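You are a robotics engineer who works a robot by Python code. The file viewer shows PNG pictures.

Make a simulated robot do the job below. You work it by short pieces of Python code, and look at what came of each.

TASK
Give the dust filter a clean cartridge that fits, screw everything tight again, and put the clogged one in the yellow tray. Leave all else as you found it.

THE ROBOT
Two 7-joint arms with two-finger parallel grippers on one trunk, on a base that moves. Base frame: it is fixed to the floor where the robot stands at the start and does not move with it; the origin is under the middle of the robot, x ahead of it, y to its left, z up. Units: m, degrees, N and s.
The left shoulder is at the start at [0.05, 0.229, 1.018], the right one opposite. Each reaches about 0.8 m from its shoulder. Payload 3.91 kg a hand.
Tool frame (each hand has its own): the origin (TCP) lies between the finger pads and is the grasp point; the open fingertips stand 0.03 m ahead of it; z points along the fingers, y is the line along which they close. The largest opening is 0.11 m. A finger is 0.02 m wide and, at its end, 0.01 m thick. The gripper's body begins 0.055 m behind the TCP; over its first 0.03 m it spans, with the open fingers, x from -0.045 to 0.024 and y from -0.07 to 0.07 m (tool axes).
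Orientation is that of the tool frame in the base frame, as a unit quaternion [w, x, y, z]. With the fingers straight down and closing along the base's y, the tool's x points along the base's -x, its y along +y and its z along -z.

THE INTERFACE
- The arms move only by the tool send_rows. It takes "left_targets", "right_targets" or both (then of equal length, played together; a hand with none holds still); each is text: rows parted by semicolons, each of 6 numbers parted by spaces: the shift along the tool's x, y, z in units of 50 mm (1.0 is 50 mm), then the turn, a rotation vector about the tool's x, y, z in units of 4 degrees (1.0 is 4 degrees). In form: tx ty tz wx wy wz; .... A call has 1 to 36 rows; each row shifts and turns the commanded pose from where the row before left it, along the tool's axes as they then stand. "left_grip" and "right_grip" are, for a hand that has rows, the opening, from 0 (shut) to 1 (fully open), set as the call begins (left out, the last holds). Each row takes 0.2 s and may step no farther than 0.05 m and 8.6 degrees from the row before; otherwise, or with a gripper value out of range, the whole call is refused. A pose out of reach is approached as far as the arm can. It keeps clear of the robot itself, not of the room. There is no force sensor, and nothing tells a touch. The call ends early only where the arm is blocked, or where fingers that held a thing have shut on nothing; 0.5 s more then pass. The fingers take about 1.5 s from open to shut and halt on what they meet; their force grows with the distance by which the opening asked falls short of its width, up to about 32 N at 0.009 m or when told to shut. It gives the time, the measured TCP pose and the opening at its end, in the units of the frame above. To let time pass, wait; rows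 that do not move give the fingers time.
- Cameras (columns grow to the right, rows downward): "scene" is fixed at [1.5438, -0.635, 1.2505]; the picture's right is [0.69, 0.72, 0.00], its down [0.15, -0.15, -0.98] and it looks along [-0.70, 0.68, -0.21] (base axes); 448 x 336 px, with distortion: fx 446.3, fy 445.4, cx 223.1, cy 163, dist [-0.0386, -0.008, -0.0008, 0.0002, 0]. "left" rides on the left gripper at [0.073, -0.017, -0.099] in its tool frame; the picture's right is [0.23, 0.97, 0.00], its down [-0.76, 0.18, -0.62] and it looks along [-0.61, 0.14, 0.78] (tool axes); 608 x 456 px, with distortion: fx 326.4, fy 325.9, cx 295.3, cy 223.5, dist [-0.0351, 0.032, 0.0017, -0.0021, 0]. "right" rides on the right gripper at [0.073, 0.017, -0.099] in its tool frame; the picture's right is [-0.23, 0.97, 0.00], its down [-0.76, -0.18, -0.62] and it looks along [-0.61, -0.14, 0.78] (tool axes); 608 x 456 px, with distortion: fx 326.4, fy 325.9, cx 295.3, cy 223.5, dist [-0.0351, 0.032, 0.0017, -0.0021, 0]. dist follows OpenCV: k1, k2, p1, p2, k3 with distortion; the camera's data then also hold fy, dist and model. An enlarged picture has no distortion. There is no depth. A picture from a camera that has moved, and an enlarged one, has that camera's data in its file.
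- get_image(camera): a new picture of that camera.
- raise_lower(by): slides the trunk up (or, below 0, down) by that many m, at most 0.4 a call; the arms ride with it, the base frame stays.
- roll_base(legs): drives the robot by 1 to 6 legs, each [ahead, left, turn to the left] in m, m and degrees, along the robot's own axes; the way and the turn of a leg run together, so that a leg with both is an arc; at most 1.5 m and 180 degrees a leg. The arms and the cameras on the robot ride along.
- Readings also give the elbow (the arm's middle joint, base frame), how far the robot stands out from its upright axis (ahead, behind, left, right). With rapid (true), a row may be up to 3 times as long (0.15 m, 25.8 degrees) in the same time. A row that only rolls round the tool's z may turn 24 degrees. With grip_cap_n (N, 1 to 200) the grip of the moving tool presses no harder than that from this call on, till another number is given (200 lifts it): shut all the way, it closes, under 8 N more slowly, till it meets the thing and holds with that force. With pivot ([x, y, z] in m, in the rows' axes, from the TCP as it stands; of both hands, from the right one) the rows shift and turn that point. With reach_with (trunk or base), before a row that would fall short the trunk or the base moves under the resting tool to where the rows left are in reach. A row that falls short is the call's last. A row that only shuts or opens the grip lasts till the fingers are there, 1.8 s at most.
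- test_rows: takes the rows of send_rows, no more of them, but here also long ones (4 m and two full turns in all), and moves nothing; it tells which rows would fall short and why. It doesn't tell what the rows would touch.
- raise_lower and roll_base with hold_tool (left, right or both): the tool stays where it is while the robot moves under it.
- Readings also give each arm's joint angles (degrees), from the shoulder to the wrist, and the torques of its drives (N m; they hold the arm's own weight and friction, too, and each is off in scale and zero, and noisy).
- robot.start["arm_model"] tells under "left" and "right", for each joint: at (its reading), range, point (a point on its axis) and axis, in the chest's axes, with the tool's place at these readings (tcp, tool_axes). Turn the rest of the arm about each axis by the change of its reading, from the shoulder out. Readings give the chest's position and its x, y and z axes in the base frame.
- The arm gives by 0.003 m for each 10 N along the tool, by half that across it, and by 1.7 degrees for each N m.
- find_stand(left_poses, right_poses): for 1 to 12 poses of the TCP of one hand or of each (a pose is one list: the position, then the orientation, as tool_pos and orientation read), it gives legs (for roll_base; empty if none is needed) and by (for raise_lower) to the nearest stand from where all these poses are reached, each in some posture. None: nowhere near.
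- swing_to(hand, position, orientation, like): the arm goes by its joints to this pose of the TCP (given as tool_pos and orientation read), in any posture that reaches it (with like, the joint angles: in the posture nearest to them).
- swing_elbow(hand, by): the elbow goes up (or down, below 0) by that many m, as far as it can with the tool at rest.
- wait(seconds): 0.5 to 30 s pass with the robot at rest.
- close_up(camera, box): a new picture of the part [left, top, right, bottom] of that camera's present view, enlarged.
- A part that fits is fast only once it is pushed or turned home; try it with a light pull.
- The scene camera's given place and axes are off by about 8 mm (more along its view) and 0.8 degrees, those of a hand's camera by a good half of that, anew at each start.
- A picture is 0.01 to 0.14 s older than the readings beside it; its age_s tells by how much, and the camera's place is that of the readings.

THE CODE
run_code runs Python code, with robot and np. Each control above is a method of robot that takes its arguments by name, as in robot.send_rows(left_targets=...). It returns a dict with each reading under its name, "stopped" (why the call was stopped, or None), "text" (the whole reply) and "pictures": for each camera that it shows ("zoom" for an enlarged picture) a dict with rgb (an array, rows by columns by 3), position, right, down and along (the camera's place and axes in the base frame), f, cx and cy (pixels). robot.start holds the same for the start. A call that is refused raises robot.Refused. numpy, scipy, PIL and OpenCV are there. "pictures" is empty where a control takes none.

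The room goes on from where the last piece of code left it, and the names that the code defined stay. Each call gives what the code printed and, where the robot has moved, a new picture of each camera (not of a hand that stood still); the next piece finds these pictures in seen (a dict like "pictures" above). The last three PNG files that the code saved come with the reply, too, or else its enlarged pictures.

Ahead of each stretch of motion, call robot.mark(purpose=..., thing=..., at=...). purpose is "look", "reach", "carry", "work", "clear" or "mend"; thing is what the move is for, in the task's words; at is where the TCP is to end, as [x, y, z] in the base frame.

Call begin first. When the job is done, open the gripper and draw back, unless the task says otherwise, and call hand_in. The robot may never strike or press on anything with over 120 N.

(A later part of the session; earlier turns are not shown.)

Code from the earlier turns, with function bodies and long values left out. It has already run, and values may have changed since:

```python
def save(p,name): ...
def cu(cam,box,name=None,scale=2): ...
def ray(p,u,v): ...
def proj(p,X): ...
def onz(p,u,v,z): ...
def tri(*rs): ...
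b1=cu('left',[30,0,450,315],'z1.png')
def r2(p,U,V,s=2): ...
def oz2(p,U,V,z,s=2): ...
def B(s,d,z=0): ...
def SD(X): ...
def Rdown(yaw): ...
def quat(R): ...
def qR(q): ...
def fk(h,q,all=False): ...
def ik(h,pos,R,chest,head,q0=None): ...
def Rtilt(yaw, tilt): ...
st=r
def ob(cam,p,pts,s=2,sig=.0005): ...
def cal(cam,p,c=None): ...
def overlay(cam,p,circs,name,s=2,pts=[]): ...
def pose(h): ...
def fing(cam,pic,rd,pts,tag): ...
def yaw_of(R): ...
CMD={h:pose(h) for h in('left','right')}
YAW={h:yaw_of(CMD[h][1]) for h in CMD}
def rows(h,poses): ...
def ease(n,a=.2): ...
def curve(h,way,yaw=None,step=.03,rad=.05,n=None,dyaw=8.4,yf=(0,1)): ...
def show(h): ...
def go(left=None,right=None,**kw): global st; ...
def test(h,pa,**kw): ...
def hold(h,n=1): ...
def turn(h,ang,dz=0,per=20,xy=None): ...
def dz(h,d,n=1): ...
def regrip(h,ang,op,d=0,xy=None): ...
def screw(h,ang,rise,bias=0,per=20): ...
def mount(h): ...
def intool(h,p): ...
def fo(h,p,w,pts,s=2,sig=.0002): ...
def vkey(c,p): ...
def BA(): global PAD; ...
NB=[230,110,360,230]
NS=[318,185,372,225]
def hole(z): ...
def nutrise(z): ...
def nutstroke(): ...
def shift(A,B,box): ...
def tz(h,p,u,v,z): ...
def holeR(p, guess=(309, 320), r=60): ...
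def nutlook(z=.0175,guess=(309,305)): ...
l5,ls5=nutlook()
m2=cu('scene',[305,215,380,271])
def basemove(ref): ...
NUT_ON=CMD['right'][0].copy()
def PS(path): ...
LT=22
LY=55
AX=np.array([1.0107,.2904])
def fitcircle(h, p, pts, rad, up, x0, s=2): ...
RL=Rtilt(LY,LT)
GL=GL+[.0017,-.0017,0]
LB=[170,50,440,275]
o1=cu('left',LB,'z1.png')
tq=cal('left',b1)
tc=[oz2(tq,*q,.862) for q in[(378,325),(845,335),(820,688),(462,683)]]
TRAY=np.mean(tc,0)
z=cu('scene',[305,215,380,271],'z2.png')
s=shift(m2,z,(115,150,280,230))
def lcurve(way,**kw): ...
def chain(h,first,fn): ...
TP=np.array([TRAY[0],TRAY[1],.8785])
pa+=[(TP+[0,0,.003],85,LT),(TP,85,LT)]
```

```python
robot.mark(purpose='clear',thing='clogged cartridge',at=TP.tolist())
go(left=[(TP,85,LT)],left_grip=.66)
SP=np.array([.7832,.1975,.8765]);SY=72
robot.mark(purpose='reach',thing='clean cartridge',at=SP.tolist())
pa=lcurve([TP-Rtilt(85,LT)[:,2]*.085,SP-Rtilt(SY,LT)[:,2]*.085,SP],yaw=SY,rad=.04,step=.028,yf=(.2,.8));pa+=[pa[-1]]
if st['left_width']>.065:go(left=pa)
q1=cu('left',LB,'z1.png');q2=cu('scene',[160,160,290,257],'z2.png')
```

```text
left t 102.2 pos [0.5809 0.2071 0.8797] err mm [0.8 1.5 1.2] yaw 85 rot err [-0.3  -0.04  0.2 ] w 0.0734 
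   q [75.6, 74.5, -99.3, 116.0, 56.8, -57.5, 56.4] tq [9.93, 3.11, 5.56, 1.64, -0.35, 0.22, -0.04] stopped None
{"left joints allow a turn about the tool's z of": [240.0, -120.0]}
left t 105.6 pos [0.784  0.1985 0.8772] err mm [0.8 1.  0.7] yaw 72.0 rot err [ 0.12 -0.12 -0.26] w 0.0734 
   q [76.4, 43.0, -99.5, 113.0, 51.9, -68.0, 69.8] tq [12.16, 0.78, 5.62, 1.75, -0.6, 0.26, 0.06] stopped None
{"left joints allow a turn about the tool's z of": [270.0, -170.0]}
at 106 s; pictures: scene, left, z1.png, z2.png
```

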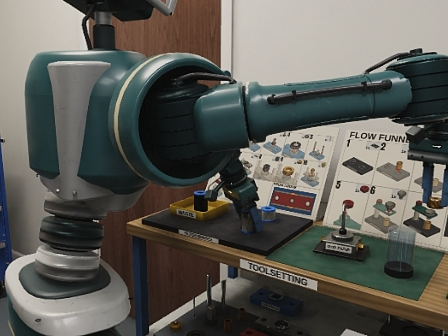

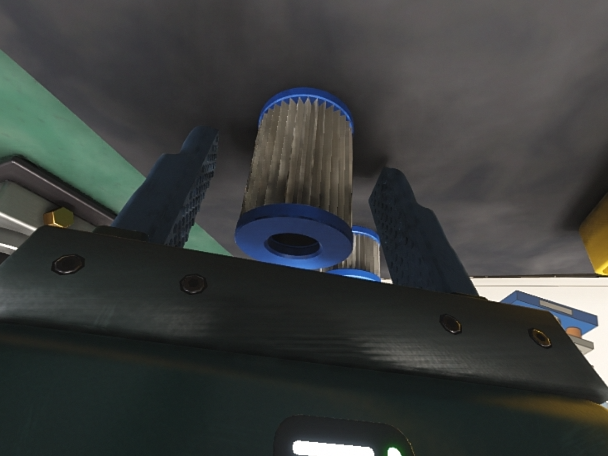

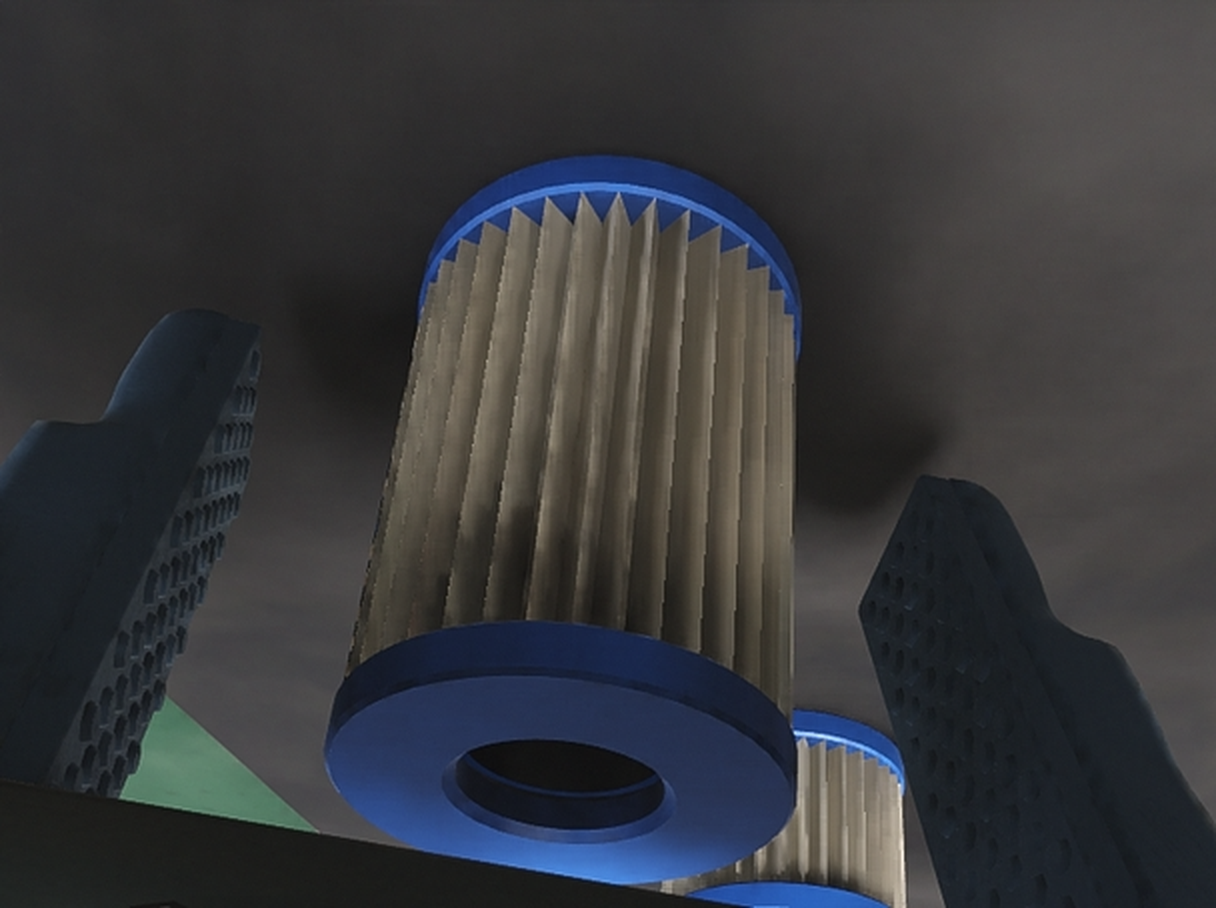

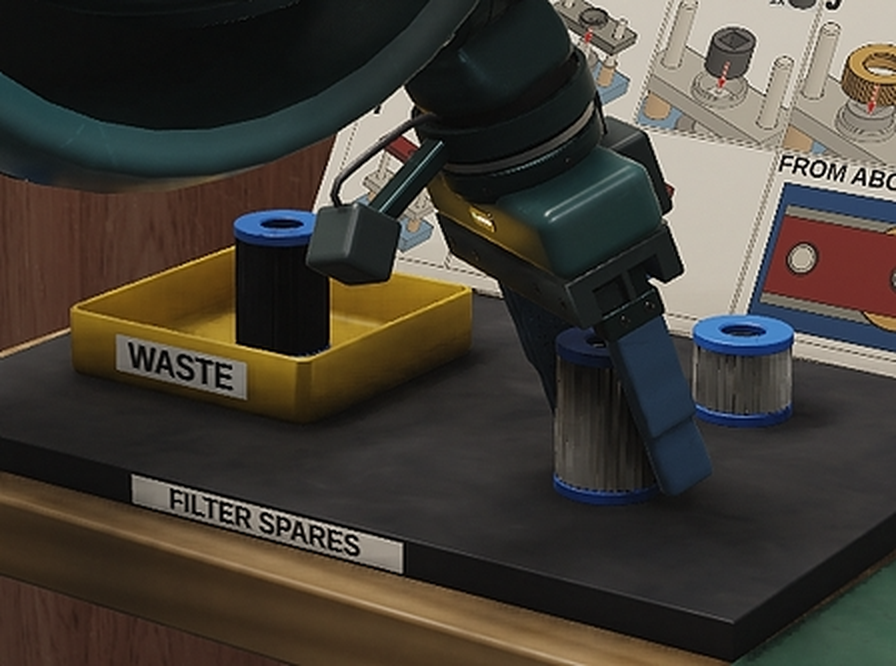

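```python
go(left=[(SP,SY,LT)],left_grip=0,grip_cap_n=16)
q3=cu('left',LB)
print('top',shift(o1,q3,(170,310,250,420)),shift(o1,q3,(315,320,395,430)),'bottom',shift(o1,q3,(230,80,380,104)))
if .038<st['left_width']<.044:
    robot.mark(purpose='carry',thing='clean cartridge',at=GL.tolist())
    H=GL+[0,0,.087]
    pa=lcurve([SP+[0,0,.075],H+[-.03,-.012,.025],H+[0,0,.02],H],yaw=LY,rad=.05,step=.028,yf=(.15,.85));pa+=[pa[-1]]
    go(left=pa)
q4=cu('left',[170,0,440,202],'z1.png');q5=cu('scene',[308,178,382,234],'z2.png',3)
```

```text
left t 107.4 pos [0.7842 0.1987 0.8769] err mm [1.  1.2 0.4] yaw 72 rot err [ 0.12 -0.12 -0.26] w 0.0408 
   q [76.3, 43.0, -99.5, 112.9, 51.9, -67.9, 69.8] tq [12.85, 0.94, 5.44, 2.04, -0.5, 0.22, -0.01] stopped None
{"left joints allow a turn about the tool's z of": [270.0, -170.0]}
top [ 1.48 -7.27] [-4.61 18.36] bottom [ 0.29 -7.46]
left t 110.6 pos [1.0143 0.2874 0.9966] err mm [ 1.9 -1.3  1.6] yaw 55.0 rot err [ 0.01 -0.13  0.25] w 0.0408 
   q [88.2, 1.6, -90.1, 64.3, 74.9, -71.5, 38.9] tq [16.75, 0.83, 5.32, 0.97, -0.48, 0.42, 0.07] stopped None
{"left joints allow a turn about the tool's z of": [210.0, -140.0]}
at 111 s; pictures: scene, left, z1.png, z2.png
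```

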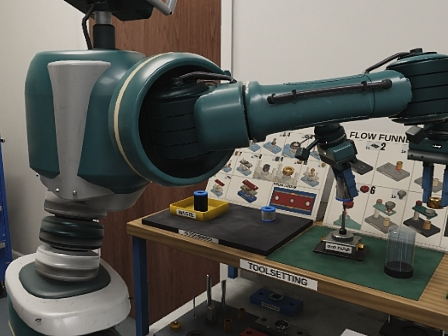

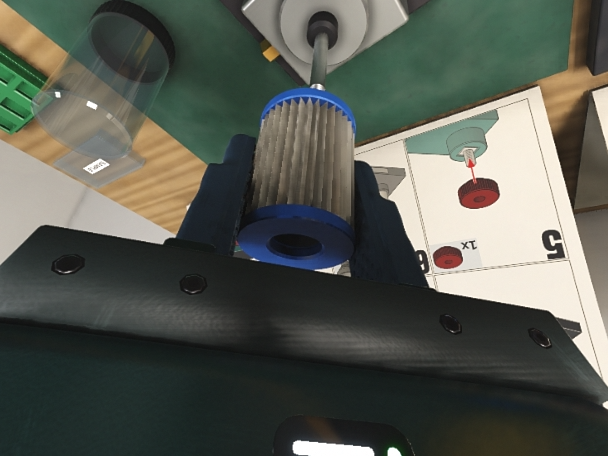

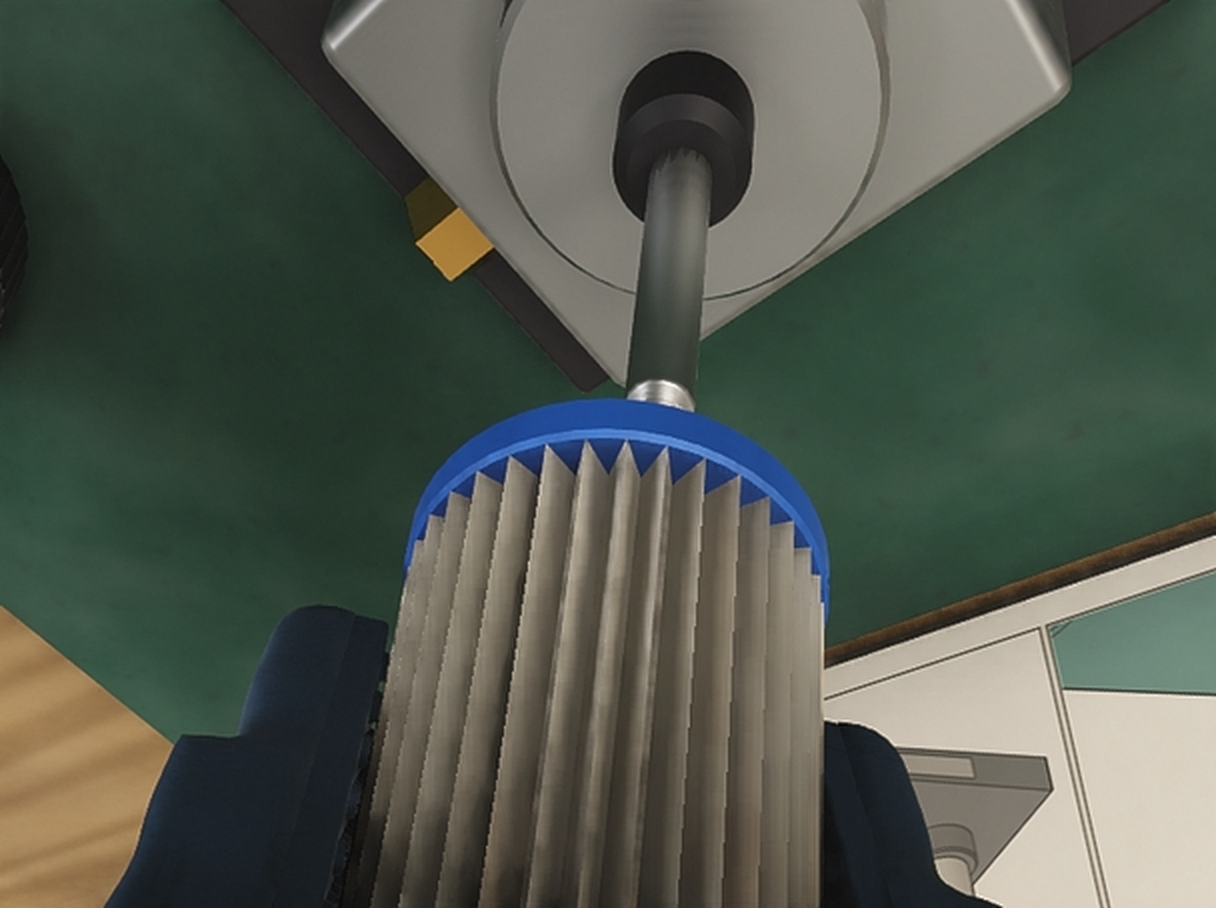

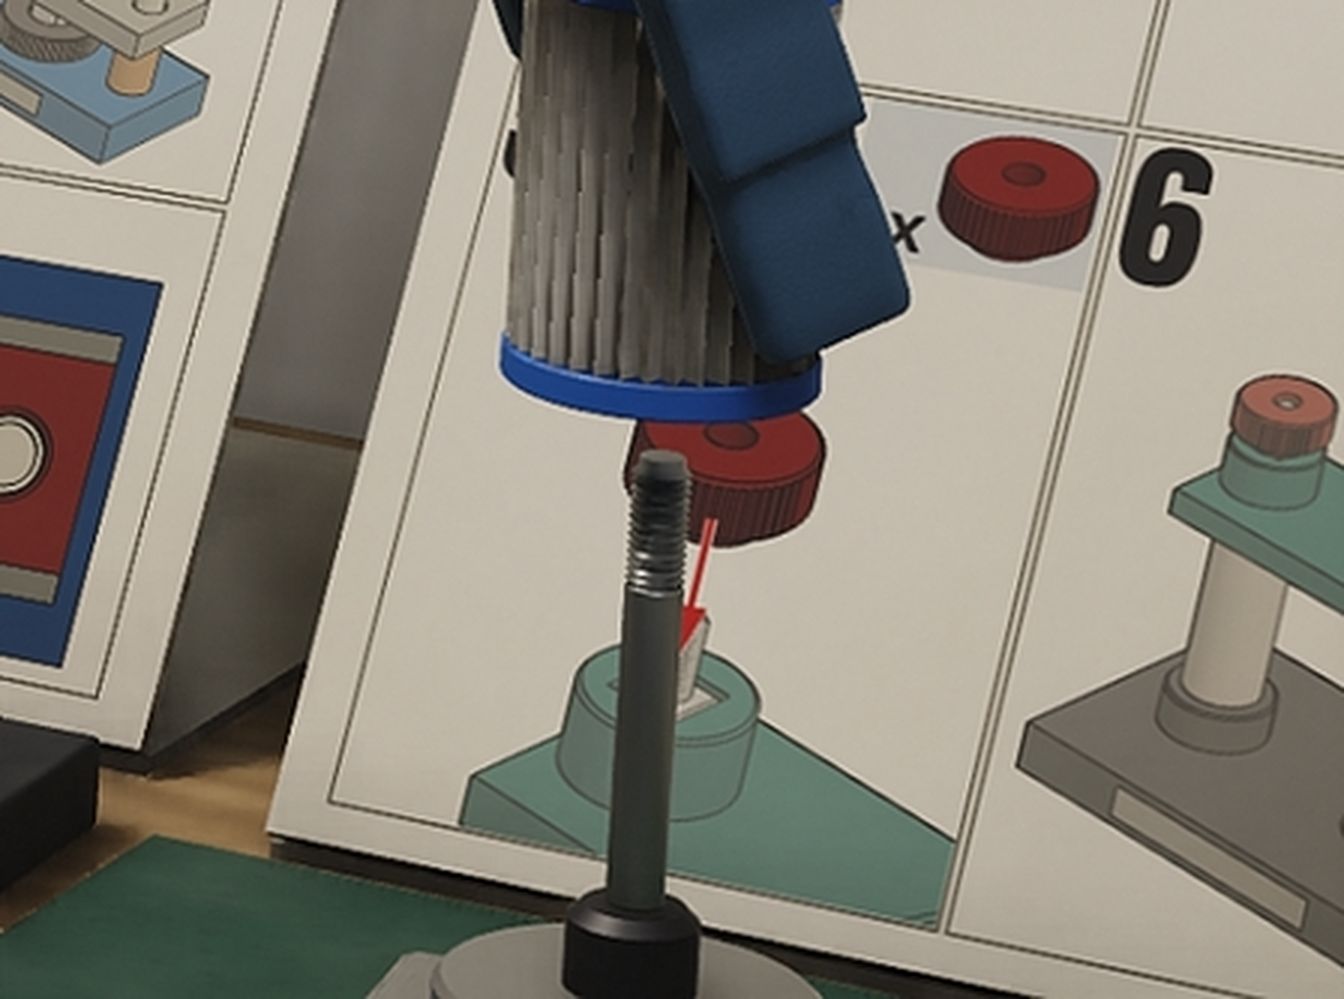

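```python
G2=GL+[-.0008,.0027,0]
pa=[(G2+[0,0,d],LY,LT) for d in(.084,.080,.074,.066,.056,.045,.035,.027,.022,.020,.020)]
go(left=pa)
print(st['chest position'],st['chest axes'])
q6=cu('left',[220,20,400,155],'z1.png');q7=cu('scene',[315,205,369,245],'z2.png',3);q8=cu('left',LB,'z3.png')
```

```text
left t 112.9 pos [1.0119 0.2923 0.9288] err mm [0.3 0.9 0.8] yaw 55 rot err [ 0.09 -0.09  0.37] w 0.0408 
   q [81.4, 0.6, -92.4, 60.6, 70.2, -65.7, 38.1] tq [16.84, -0.54, 5.15, 1.06, -0.51, 0.45, 0.01] stopped None
{"left joints allow a turn about the tool's z of": [210.0, -140.0]}
[0.8553, -0.2749, 1.1874] [[0.1515, 0.9885, -0.0001], [-0.9885, 0.1515, 0.0], [0.0001, 0.0001, 1.0]]
at 113 s; pictures: scene, left, z1.png, z2.png, z3.png
```

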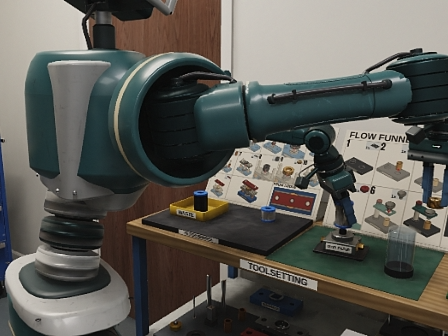

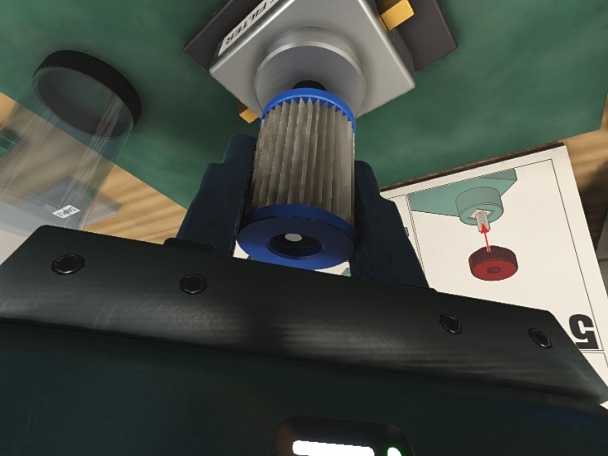

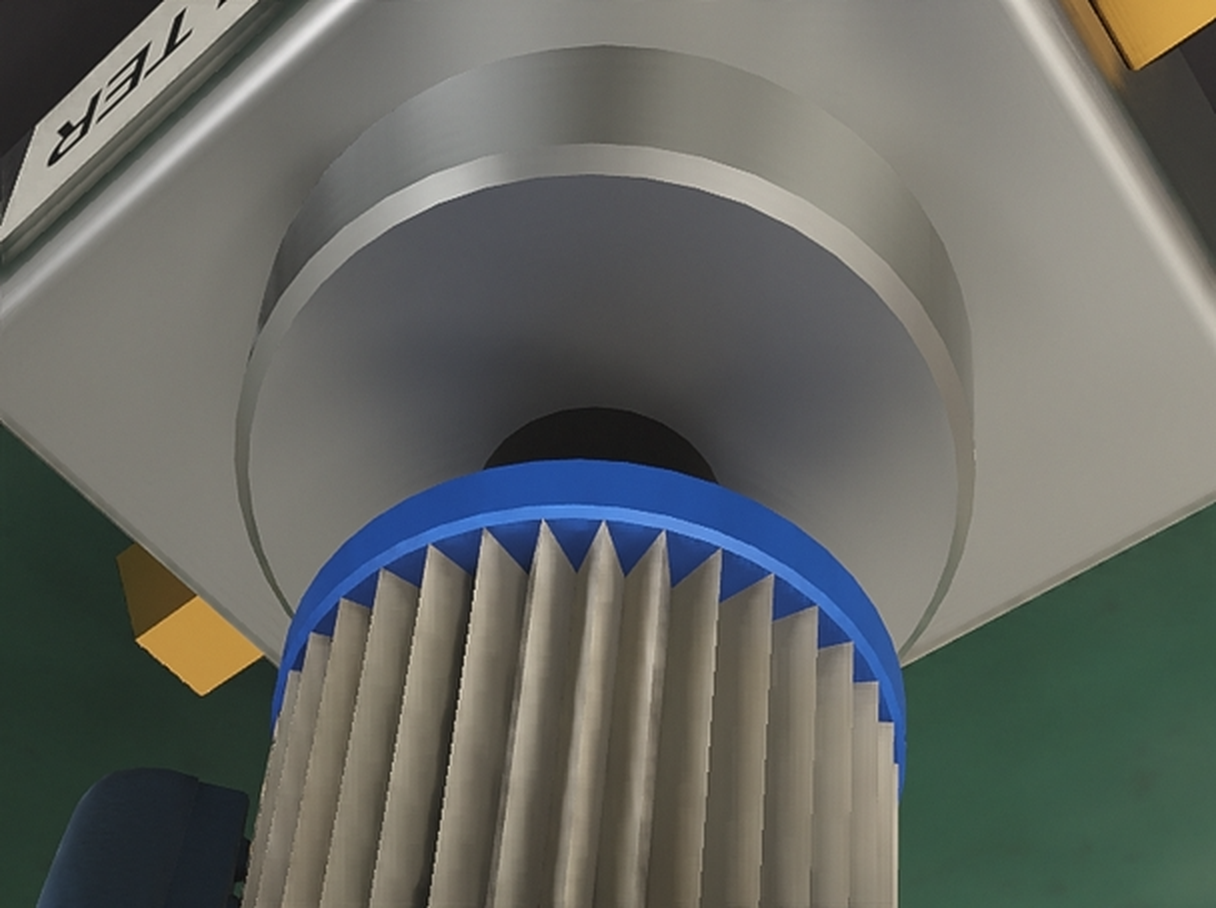

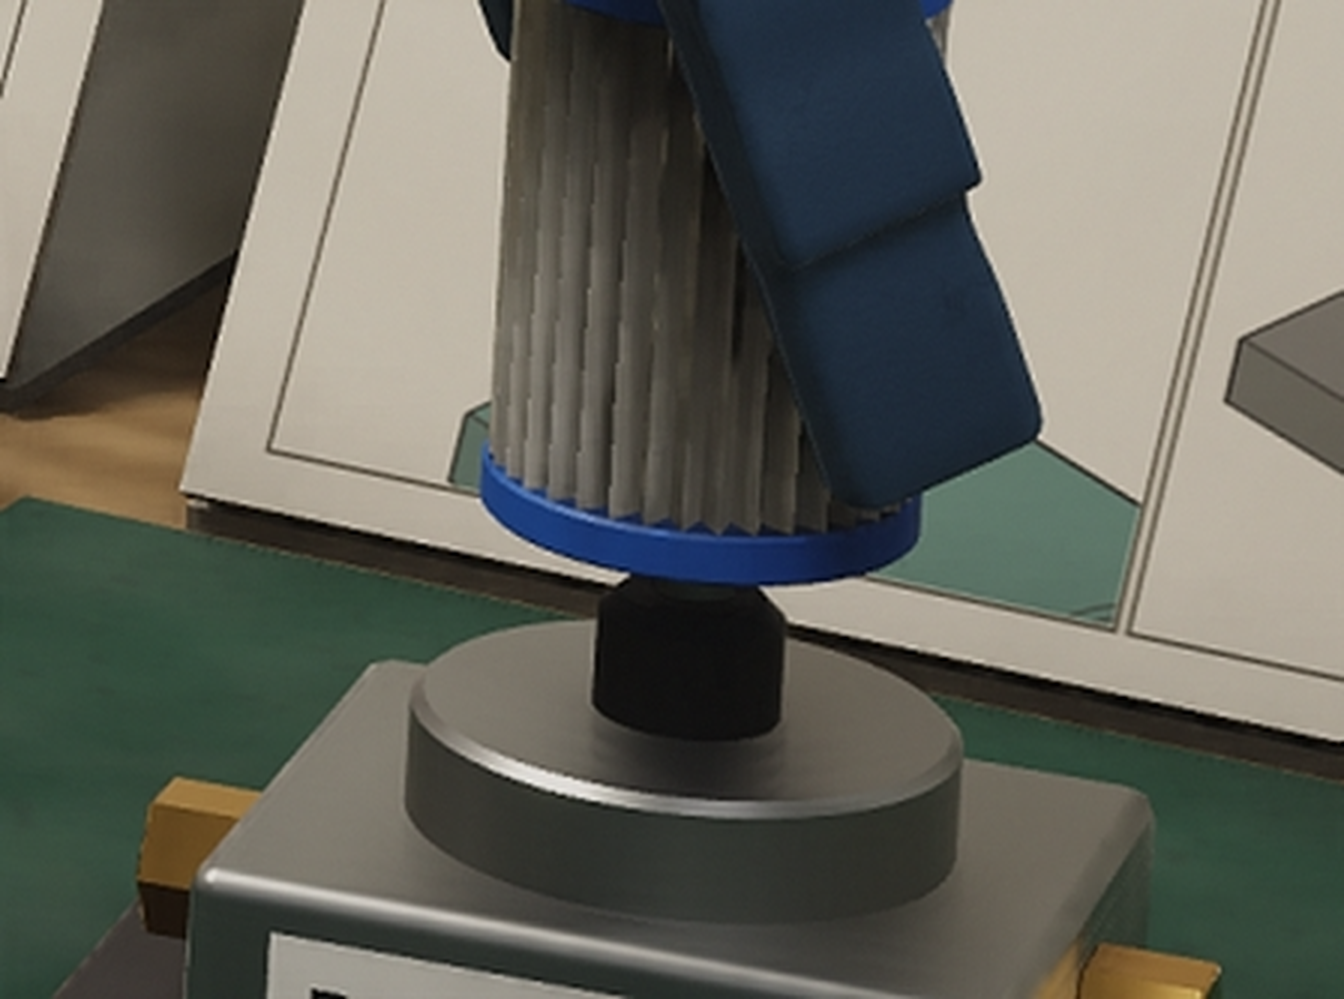

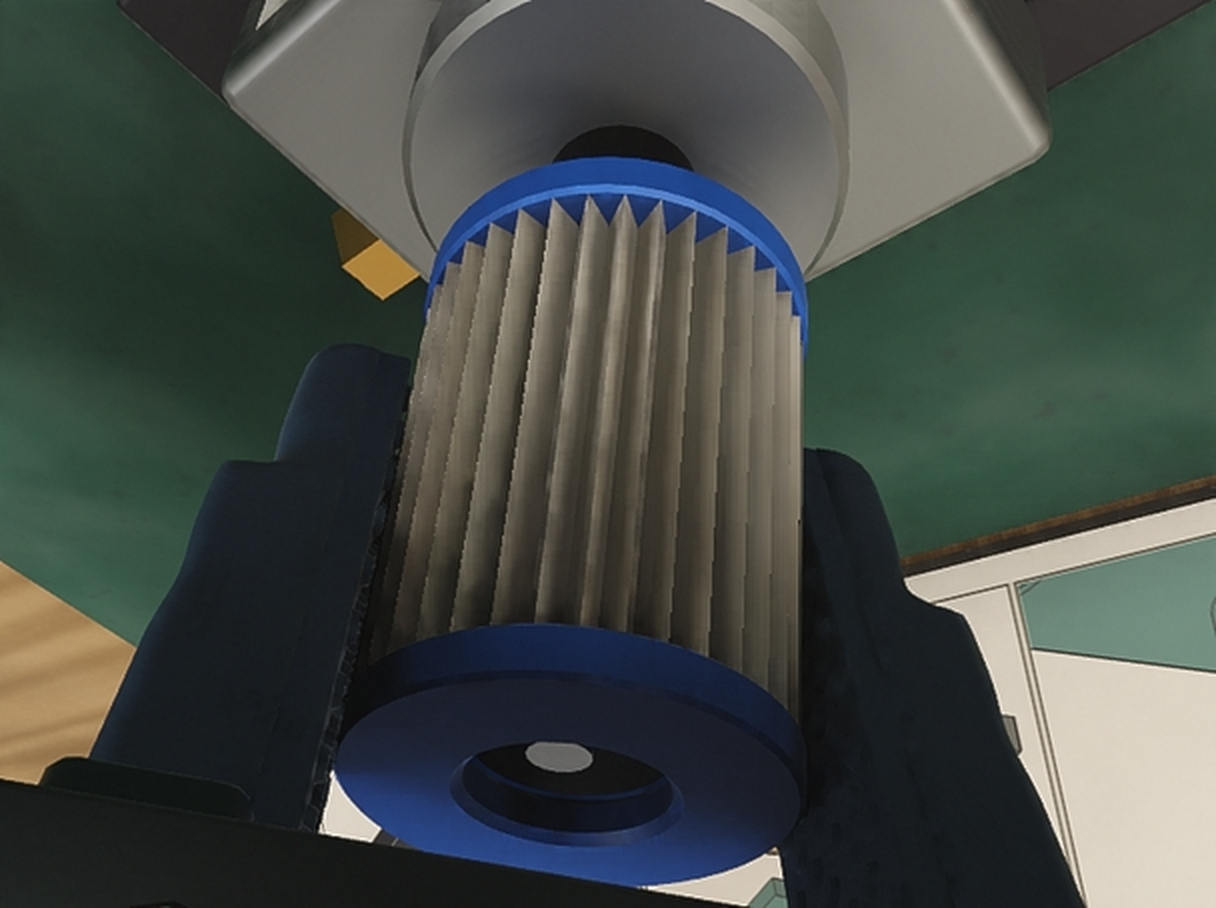

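```python
G3=G2+[.0001,-.0007,0]
robot.mark(purpose='work',thing='clean cartridge',at=G3.tolist())
go(left=[(G3+[0,0,d],LY,LT) for d in(.018,.015,.012,.009,.006,.003,.0005,-.0015,-.003)])
q9=cu('scene',[315,205,369,245],'z2.png',3);q10=cu('left',LB,'z3.png');m3=basemove(m2)
```

```text
left t 114.9 pos [1.0123 0.2912 0.9091] err mm [0.6 0.5 4.1] yaw 55 rot err [ 0.09 -0.09  0.37] w 0.0408 
   q [80.2, 0.0, -94.5, 59.3, 70.2, -63.2, 38.3] tq [13.64, 0.18, 3.87, 0.07, -0.3, 0.23, -0.06] stopped None
{"left joints allow a turn about the tool's z of": [210.0, -140.0]}
label [-0.01  0.02] port [ 0.05 -0.12] left [-0.08 -0.08]
at 115 s; pictures: scene, left, z2.png, z3.png
```

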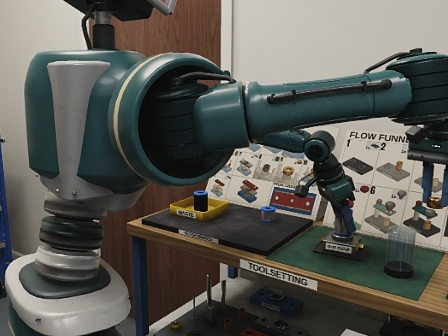

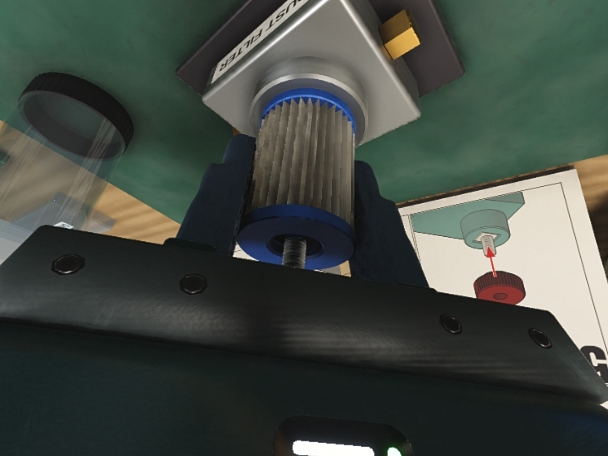

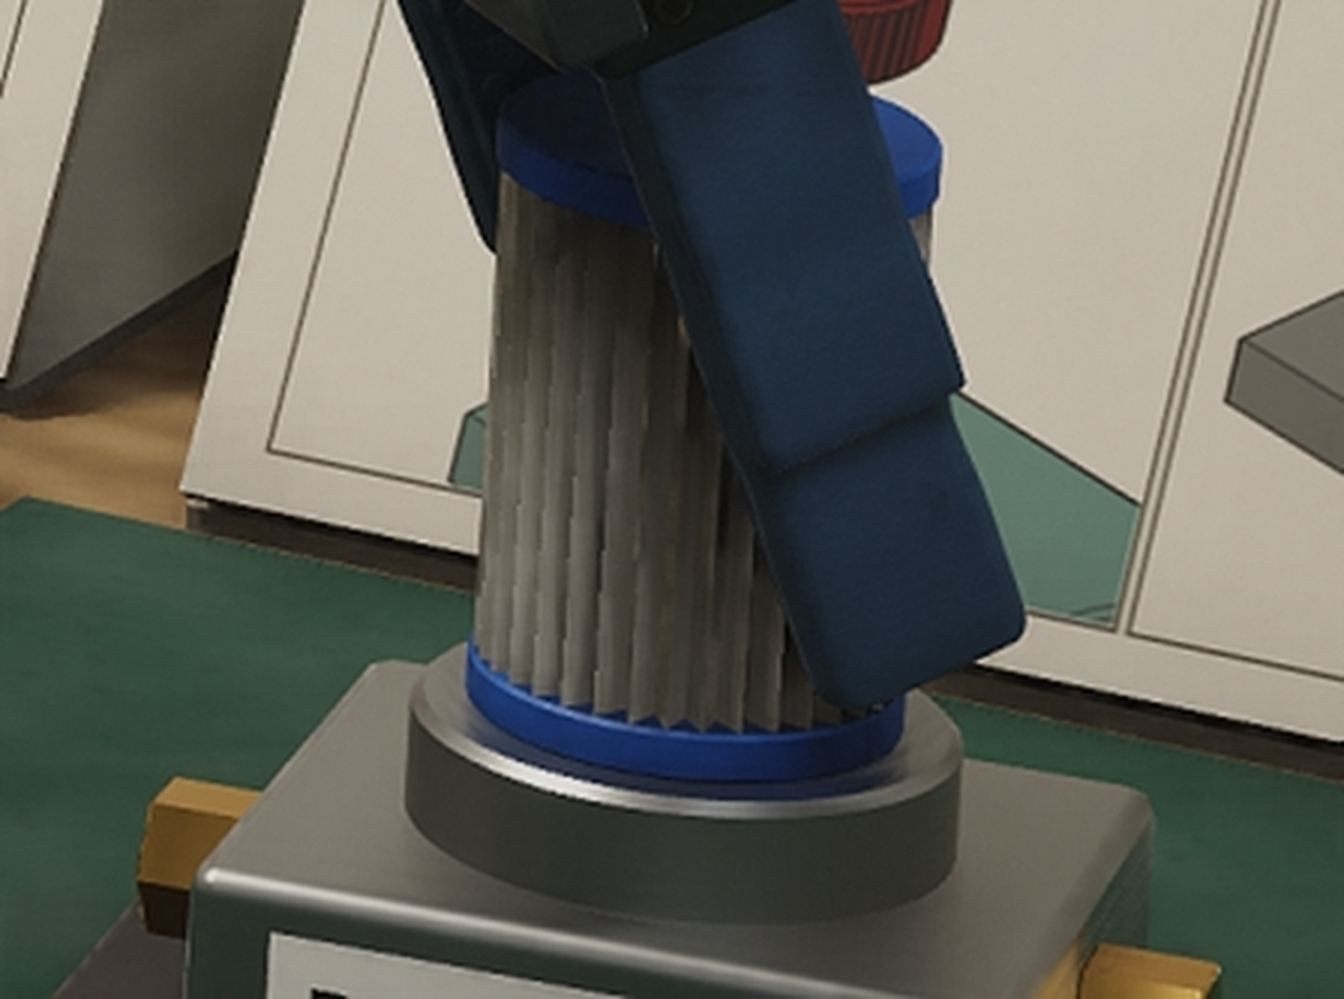

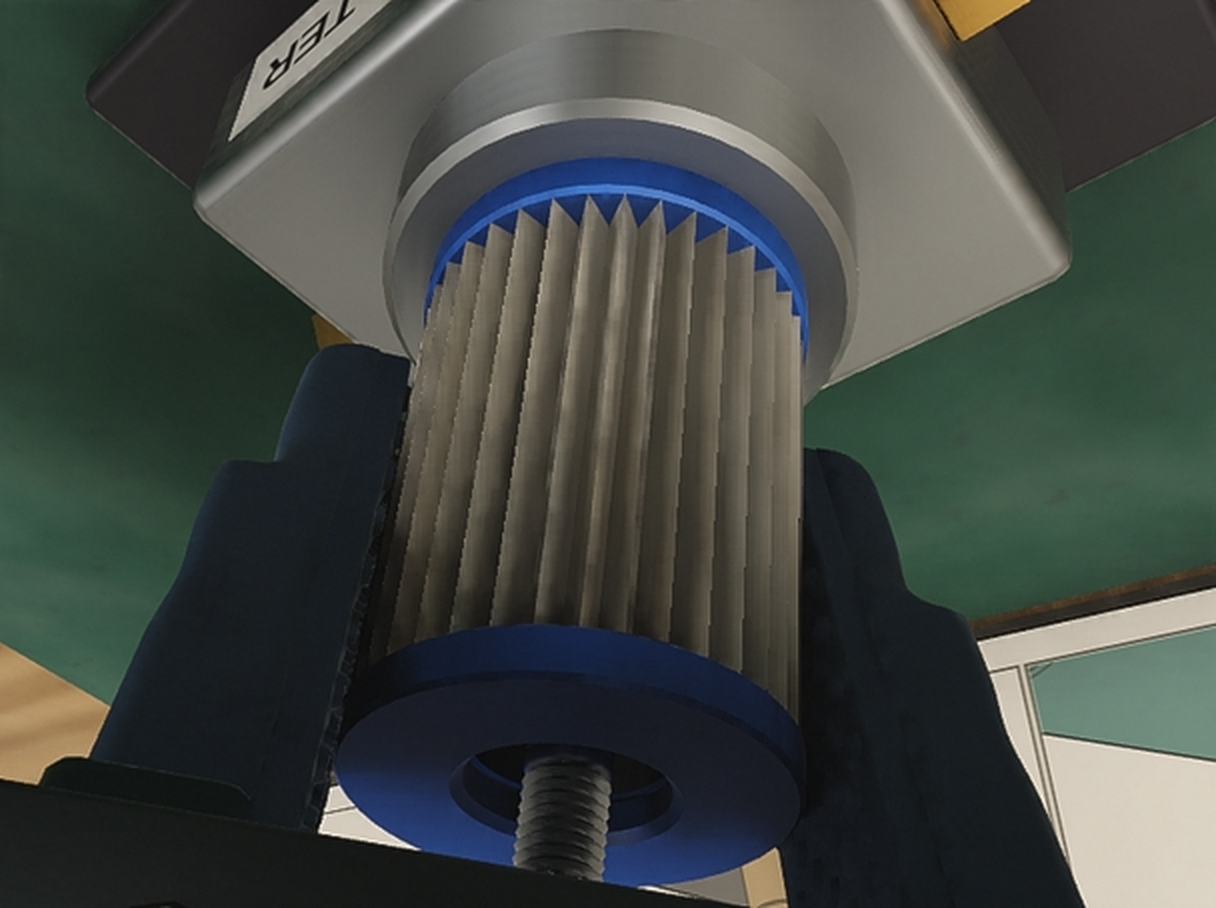

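```python
REST=np.array([.800,.19,1.025])
robot.mark(purpose='clear',thing='clean cartridge',at=REST.tolist())
pa=chain('left',[(G3+[0,0,-.001],LY,LT)]*4,lambda:curve('left',[G3-RL[:,2]*.075,REST],yaw=22,rad=.04,n=13,yf=(.3,1)))
pa=pa[:4]+[(p,y,LT+13*np.clip((k-.3)/.7,0,1)) for (p,y),k in zip(pa[4:],ease(13))]
test('left',pa)
go(left=pa,left_grip=.7)
r1=cu('scene',NS);print('cartridge top vs old',shift(ls5,r1,(135,222,300,243)))
HN=NUT_ON+[0,0,.014]
robot.mark(purpose='carry',thing='cartridge nut',at=NUT_ON.tolist())
pa=curve('right',[[HN[0],HN[1],1.03],HN+[0,0,.008]],yaw=103,rad=.035,step=.028);pa+=[(HN+[0,0,d],103) for d in(.004,.001,0,0)]
go(right=pa)
r2_=cu('scene',[318,180,372,220],'z1.png',3)
lp=robot.get_image(camera='left')['pictures']['left'];u,v=proj(cal('left',lp),np.r_[AX,.945])[0];print(u,v)
LN=[int(u-40),int(v-30),int(u+40),int(v+30)]
r3=cu('left',LN,'z2.png')
```

```text
17 every row is in reach
left t 118.8 pos [0.8014 0.189  1.0266] err mm [ 1.4 -1.   1.6] yaw 22.0 rot err [-0.07  0.15 -0.02] w 0.0773 
   q [85.4, 55.8, -85.9, 118.5, 85.5, -56.7, 4.1] tq [11.78, 0.53, 5.83, 0.53, -0.22, 0.69, -0.06] stopped None
{"left joints allow a turn about the tool's z of": [170.0, -170.0]}
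cartridge top vs old [ 0.82 -3.44]
right t 121.9 pos [1.0141 0.289  0.9835] err mm [ 3.1 -2.  -0.8] yaw 103 rot err [0.39 0.13 0.24] w 0.0245 
   q [95.2, 10.9, -103.3, 57.5, -79.1, 82.2, -156.7] tq [16.99, 0.19, 5.79, -2.59, 0.15, -0.02, 0.12] stopped None
{"right joints allow a turn about the tool's z of": [340.0, -10.0]}
279.7627539152853 205.85510999072122
at 122 s; pictures: scene, right, left, z1.png, z2.png
```

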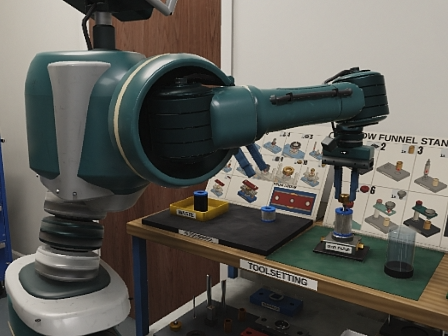

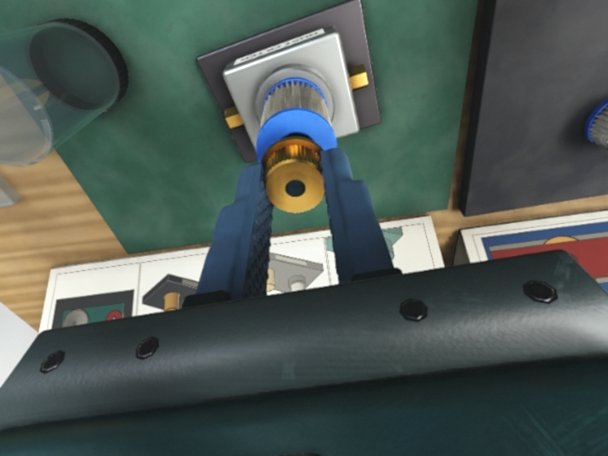

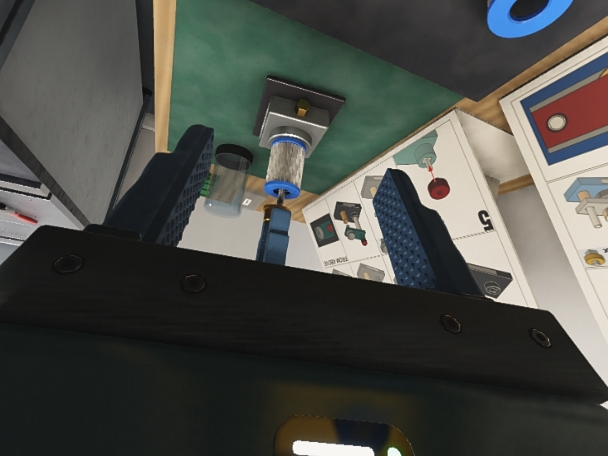

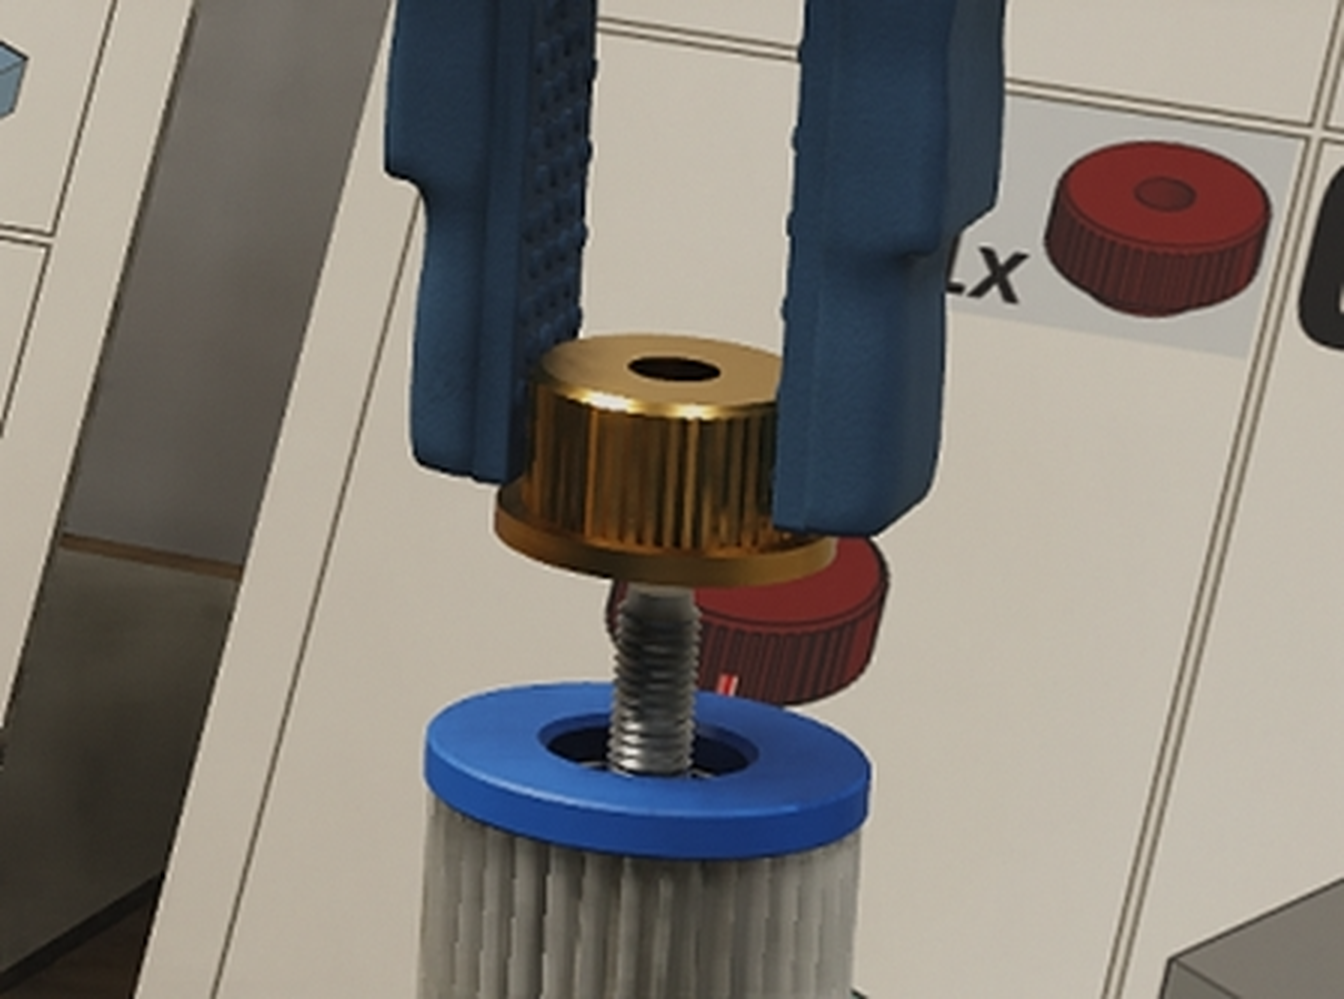

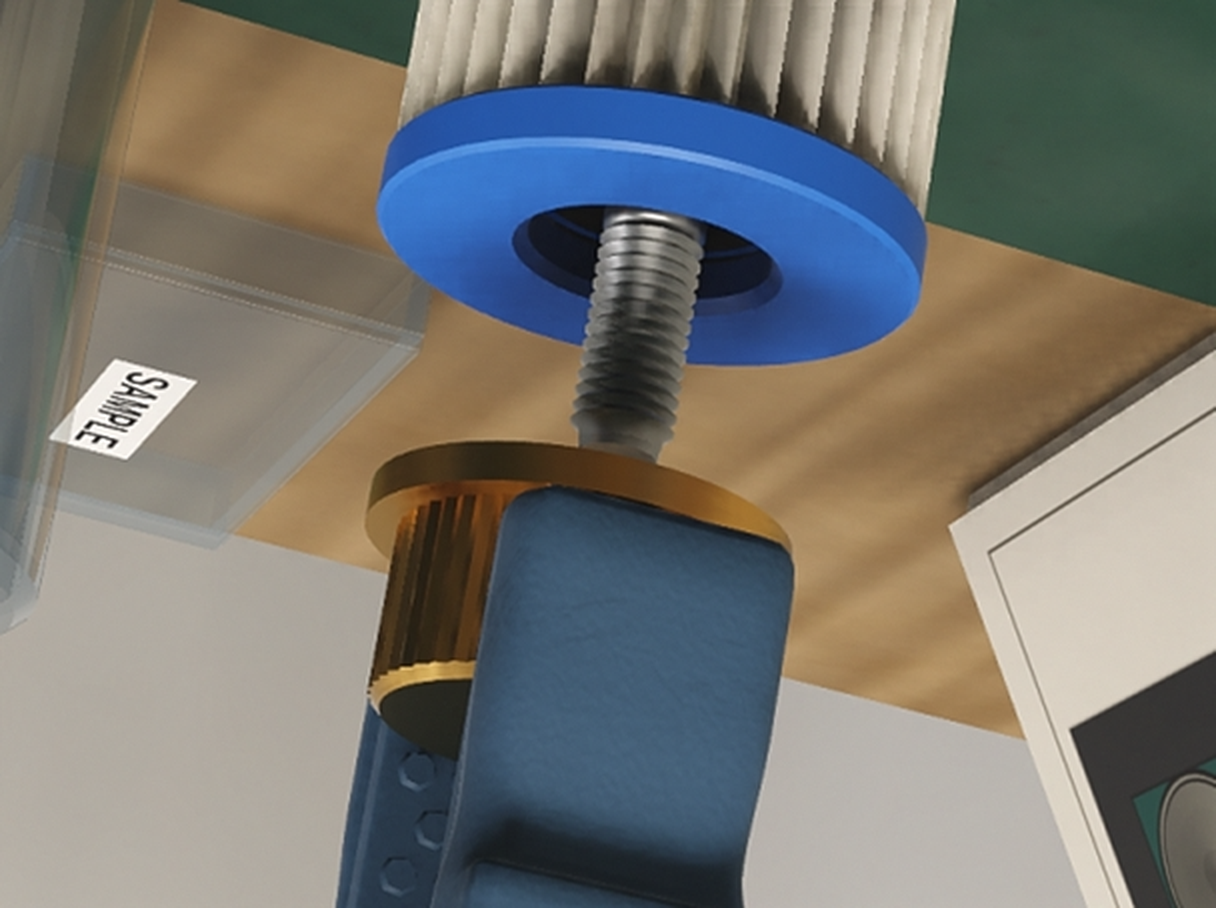

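```python
N2=NUT_ON+[-.0011,.0014,0]
go(right=[(N2+[0,0,d],103) for d in(.0125,.011,.0102,.0102)])
r4=cu('scene',[318,180,372,220],'z1.png',3);r5=cu('left',LN,'z2.png')
```

```text
right t 122.8 pos [1.0115 0.2906 0.9814] err mm [ 1.6 -1.8  0.9] yaw 103 rot err [0.39 0.13 0.24] w 0.0245 
   q [94.9, 10.4, -103.4, 56.8, -79.2, 82.0, -156.9] tq [17.08, 1.13, 5.67, -2.42, 0.15, 0.05, 0.15] stopped None
{"right joints allow a turn about the tool's z of": [340.0, -10.0]}
at 123 s; pictures: scene, right, z1.png, z2.png
```

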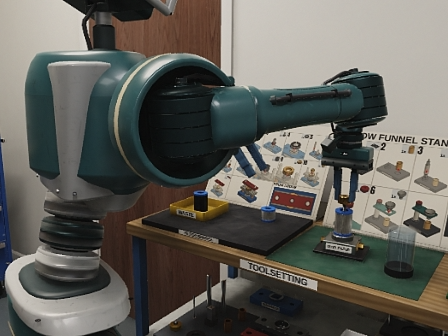

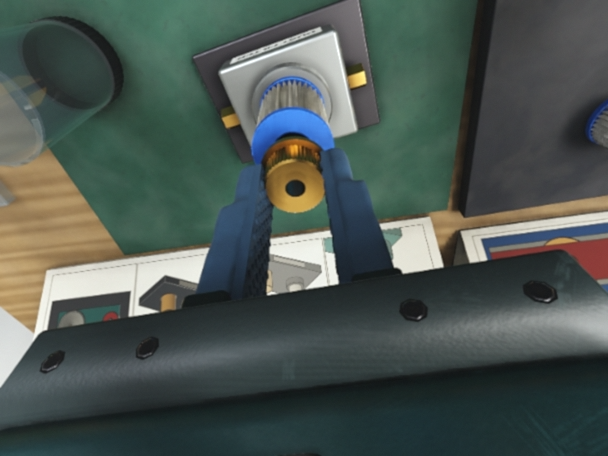

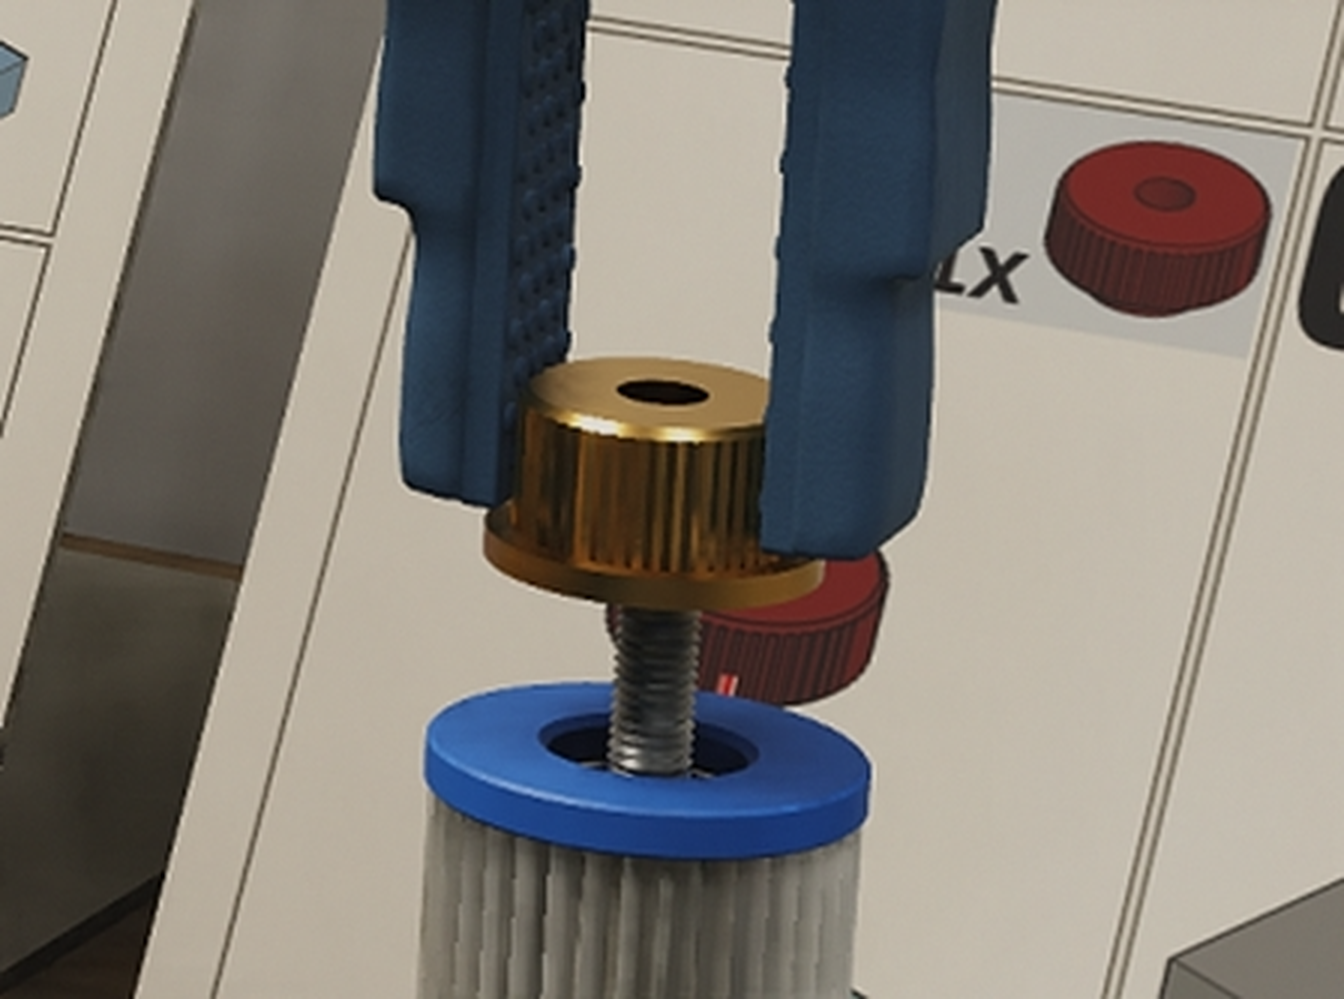

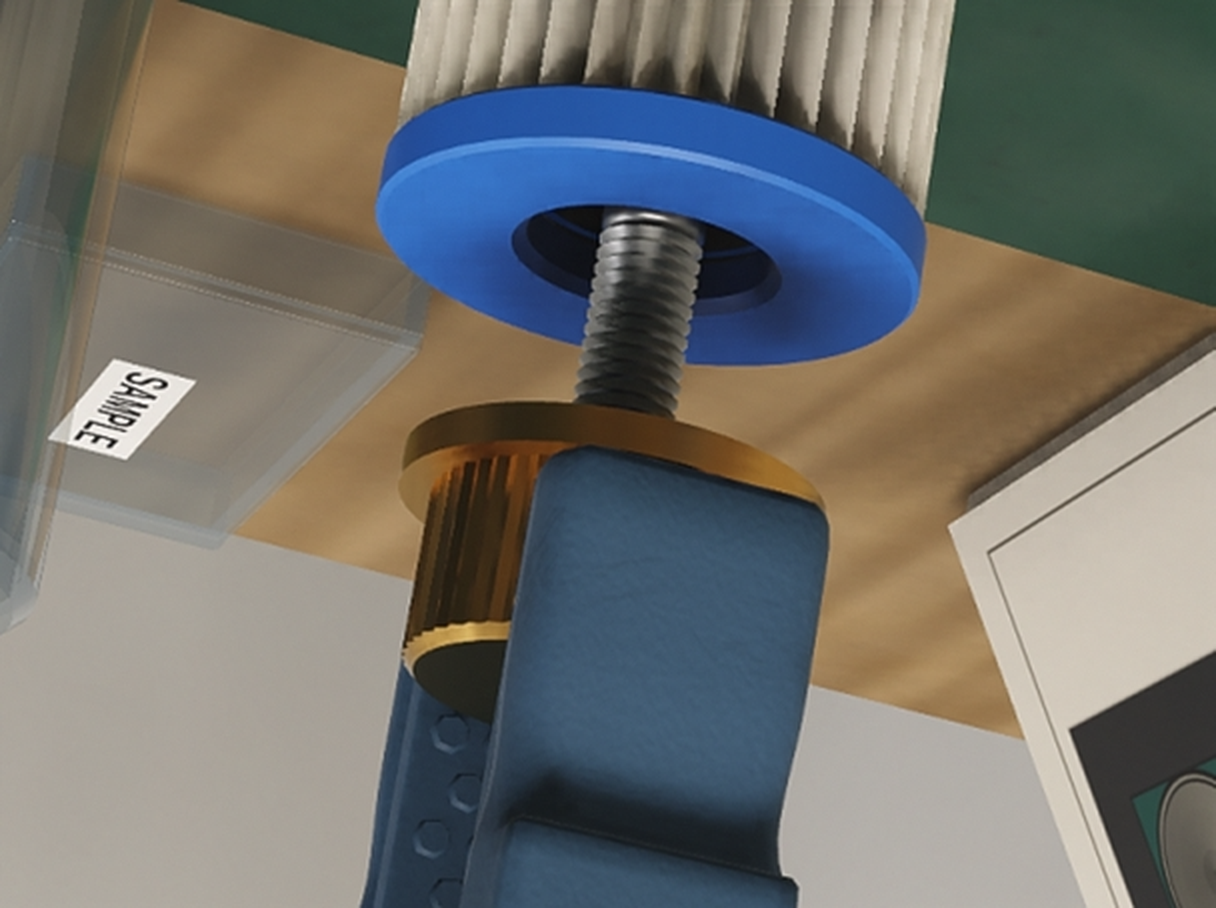

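```python
N3=N2+[.0006,0,0]
go(right=[(N3+[0,0,d],103) for d in(.0095,.008,.0065,.0045,.002,-.0005,-.003,-.0045,-.005)])
r6=cu('scene',NS,'z1.png',3);r7=cu('left',LN,'z2.png');r8=cu('right',NB,'z3.png',1)
def rise(z):return round(nutrise(z)-nutrise(ls5)+3.3,2)
print(rise(r6),holeR(r8,(309,305)));m3=basemove(m2)
```

```text
right t 124.8 pos [1.0122 0.291  0.9678] err mm [ 1.7 -1.4  2.5] yaw 103 rot err [0.3  0.2  0.24] w 0.0245 
   q [93.4, 10.2, -103.8, 56.0, -79.8, 80.8, -157.4] tq [17.23, 1.45, 5.24, -3.23, -0.41, -0.26, 0.17] stopped None
{"right joints allow a turn about the tool's z of": [340.0, -10.0]}
3.59 (304.346004486084, 296.3832817077637, (64.75743103027344, 76.49359130859375))
label [-0.02 -0.09] port [-0.02 -0.04] left [ 0.  -0.1]
at 125 s; pictures: scene, right, z1.png, z2.png, z3.png
```

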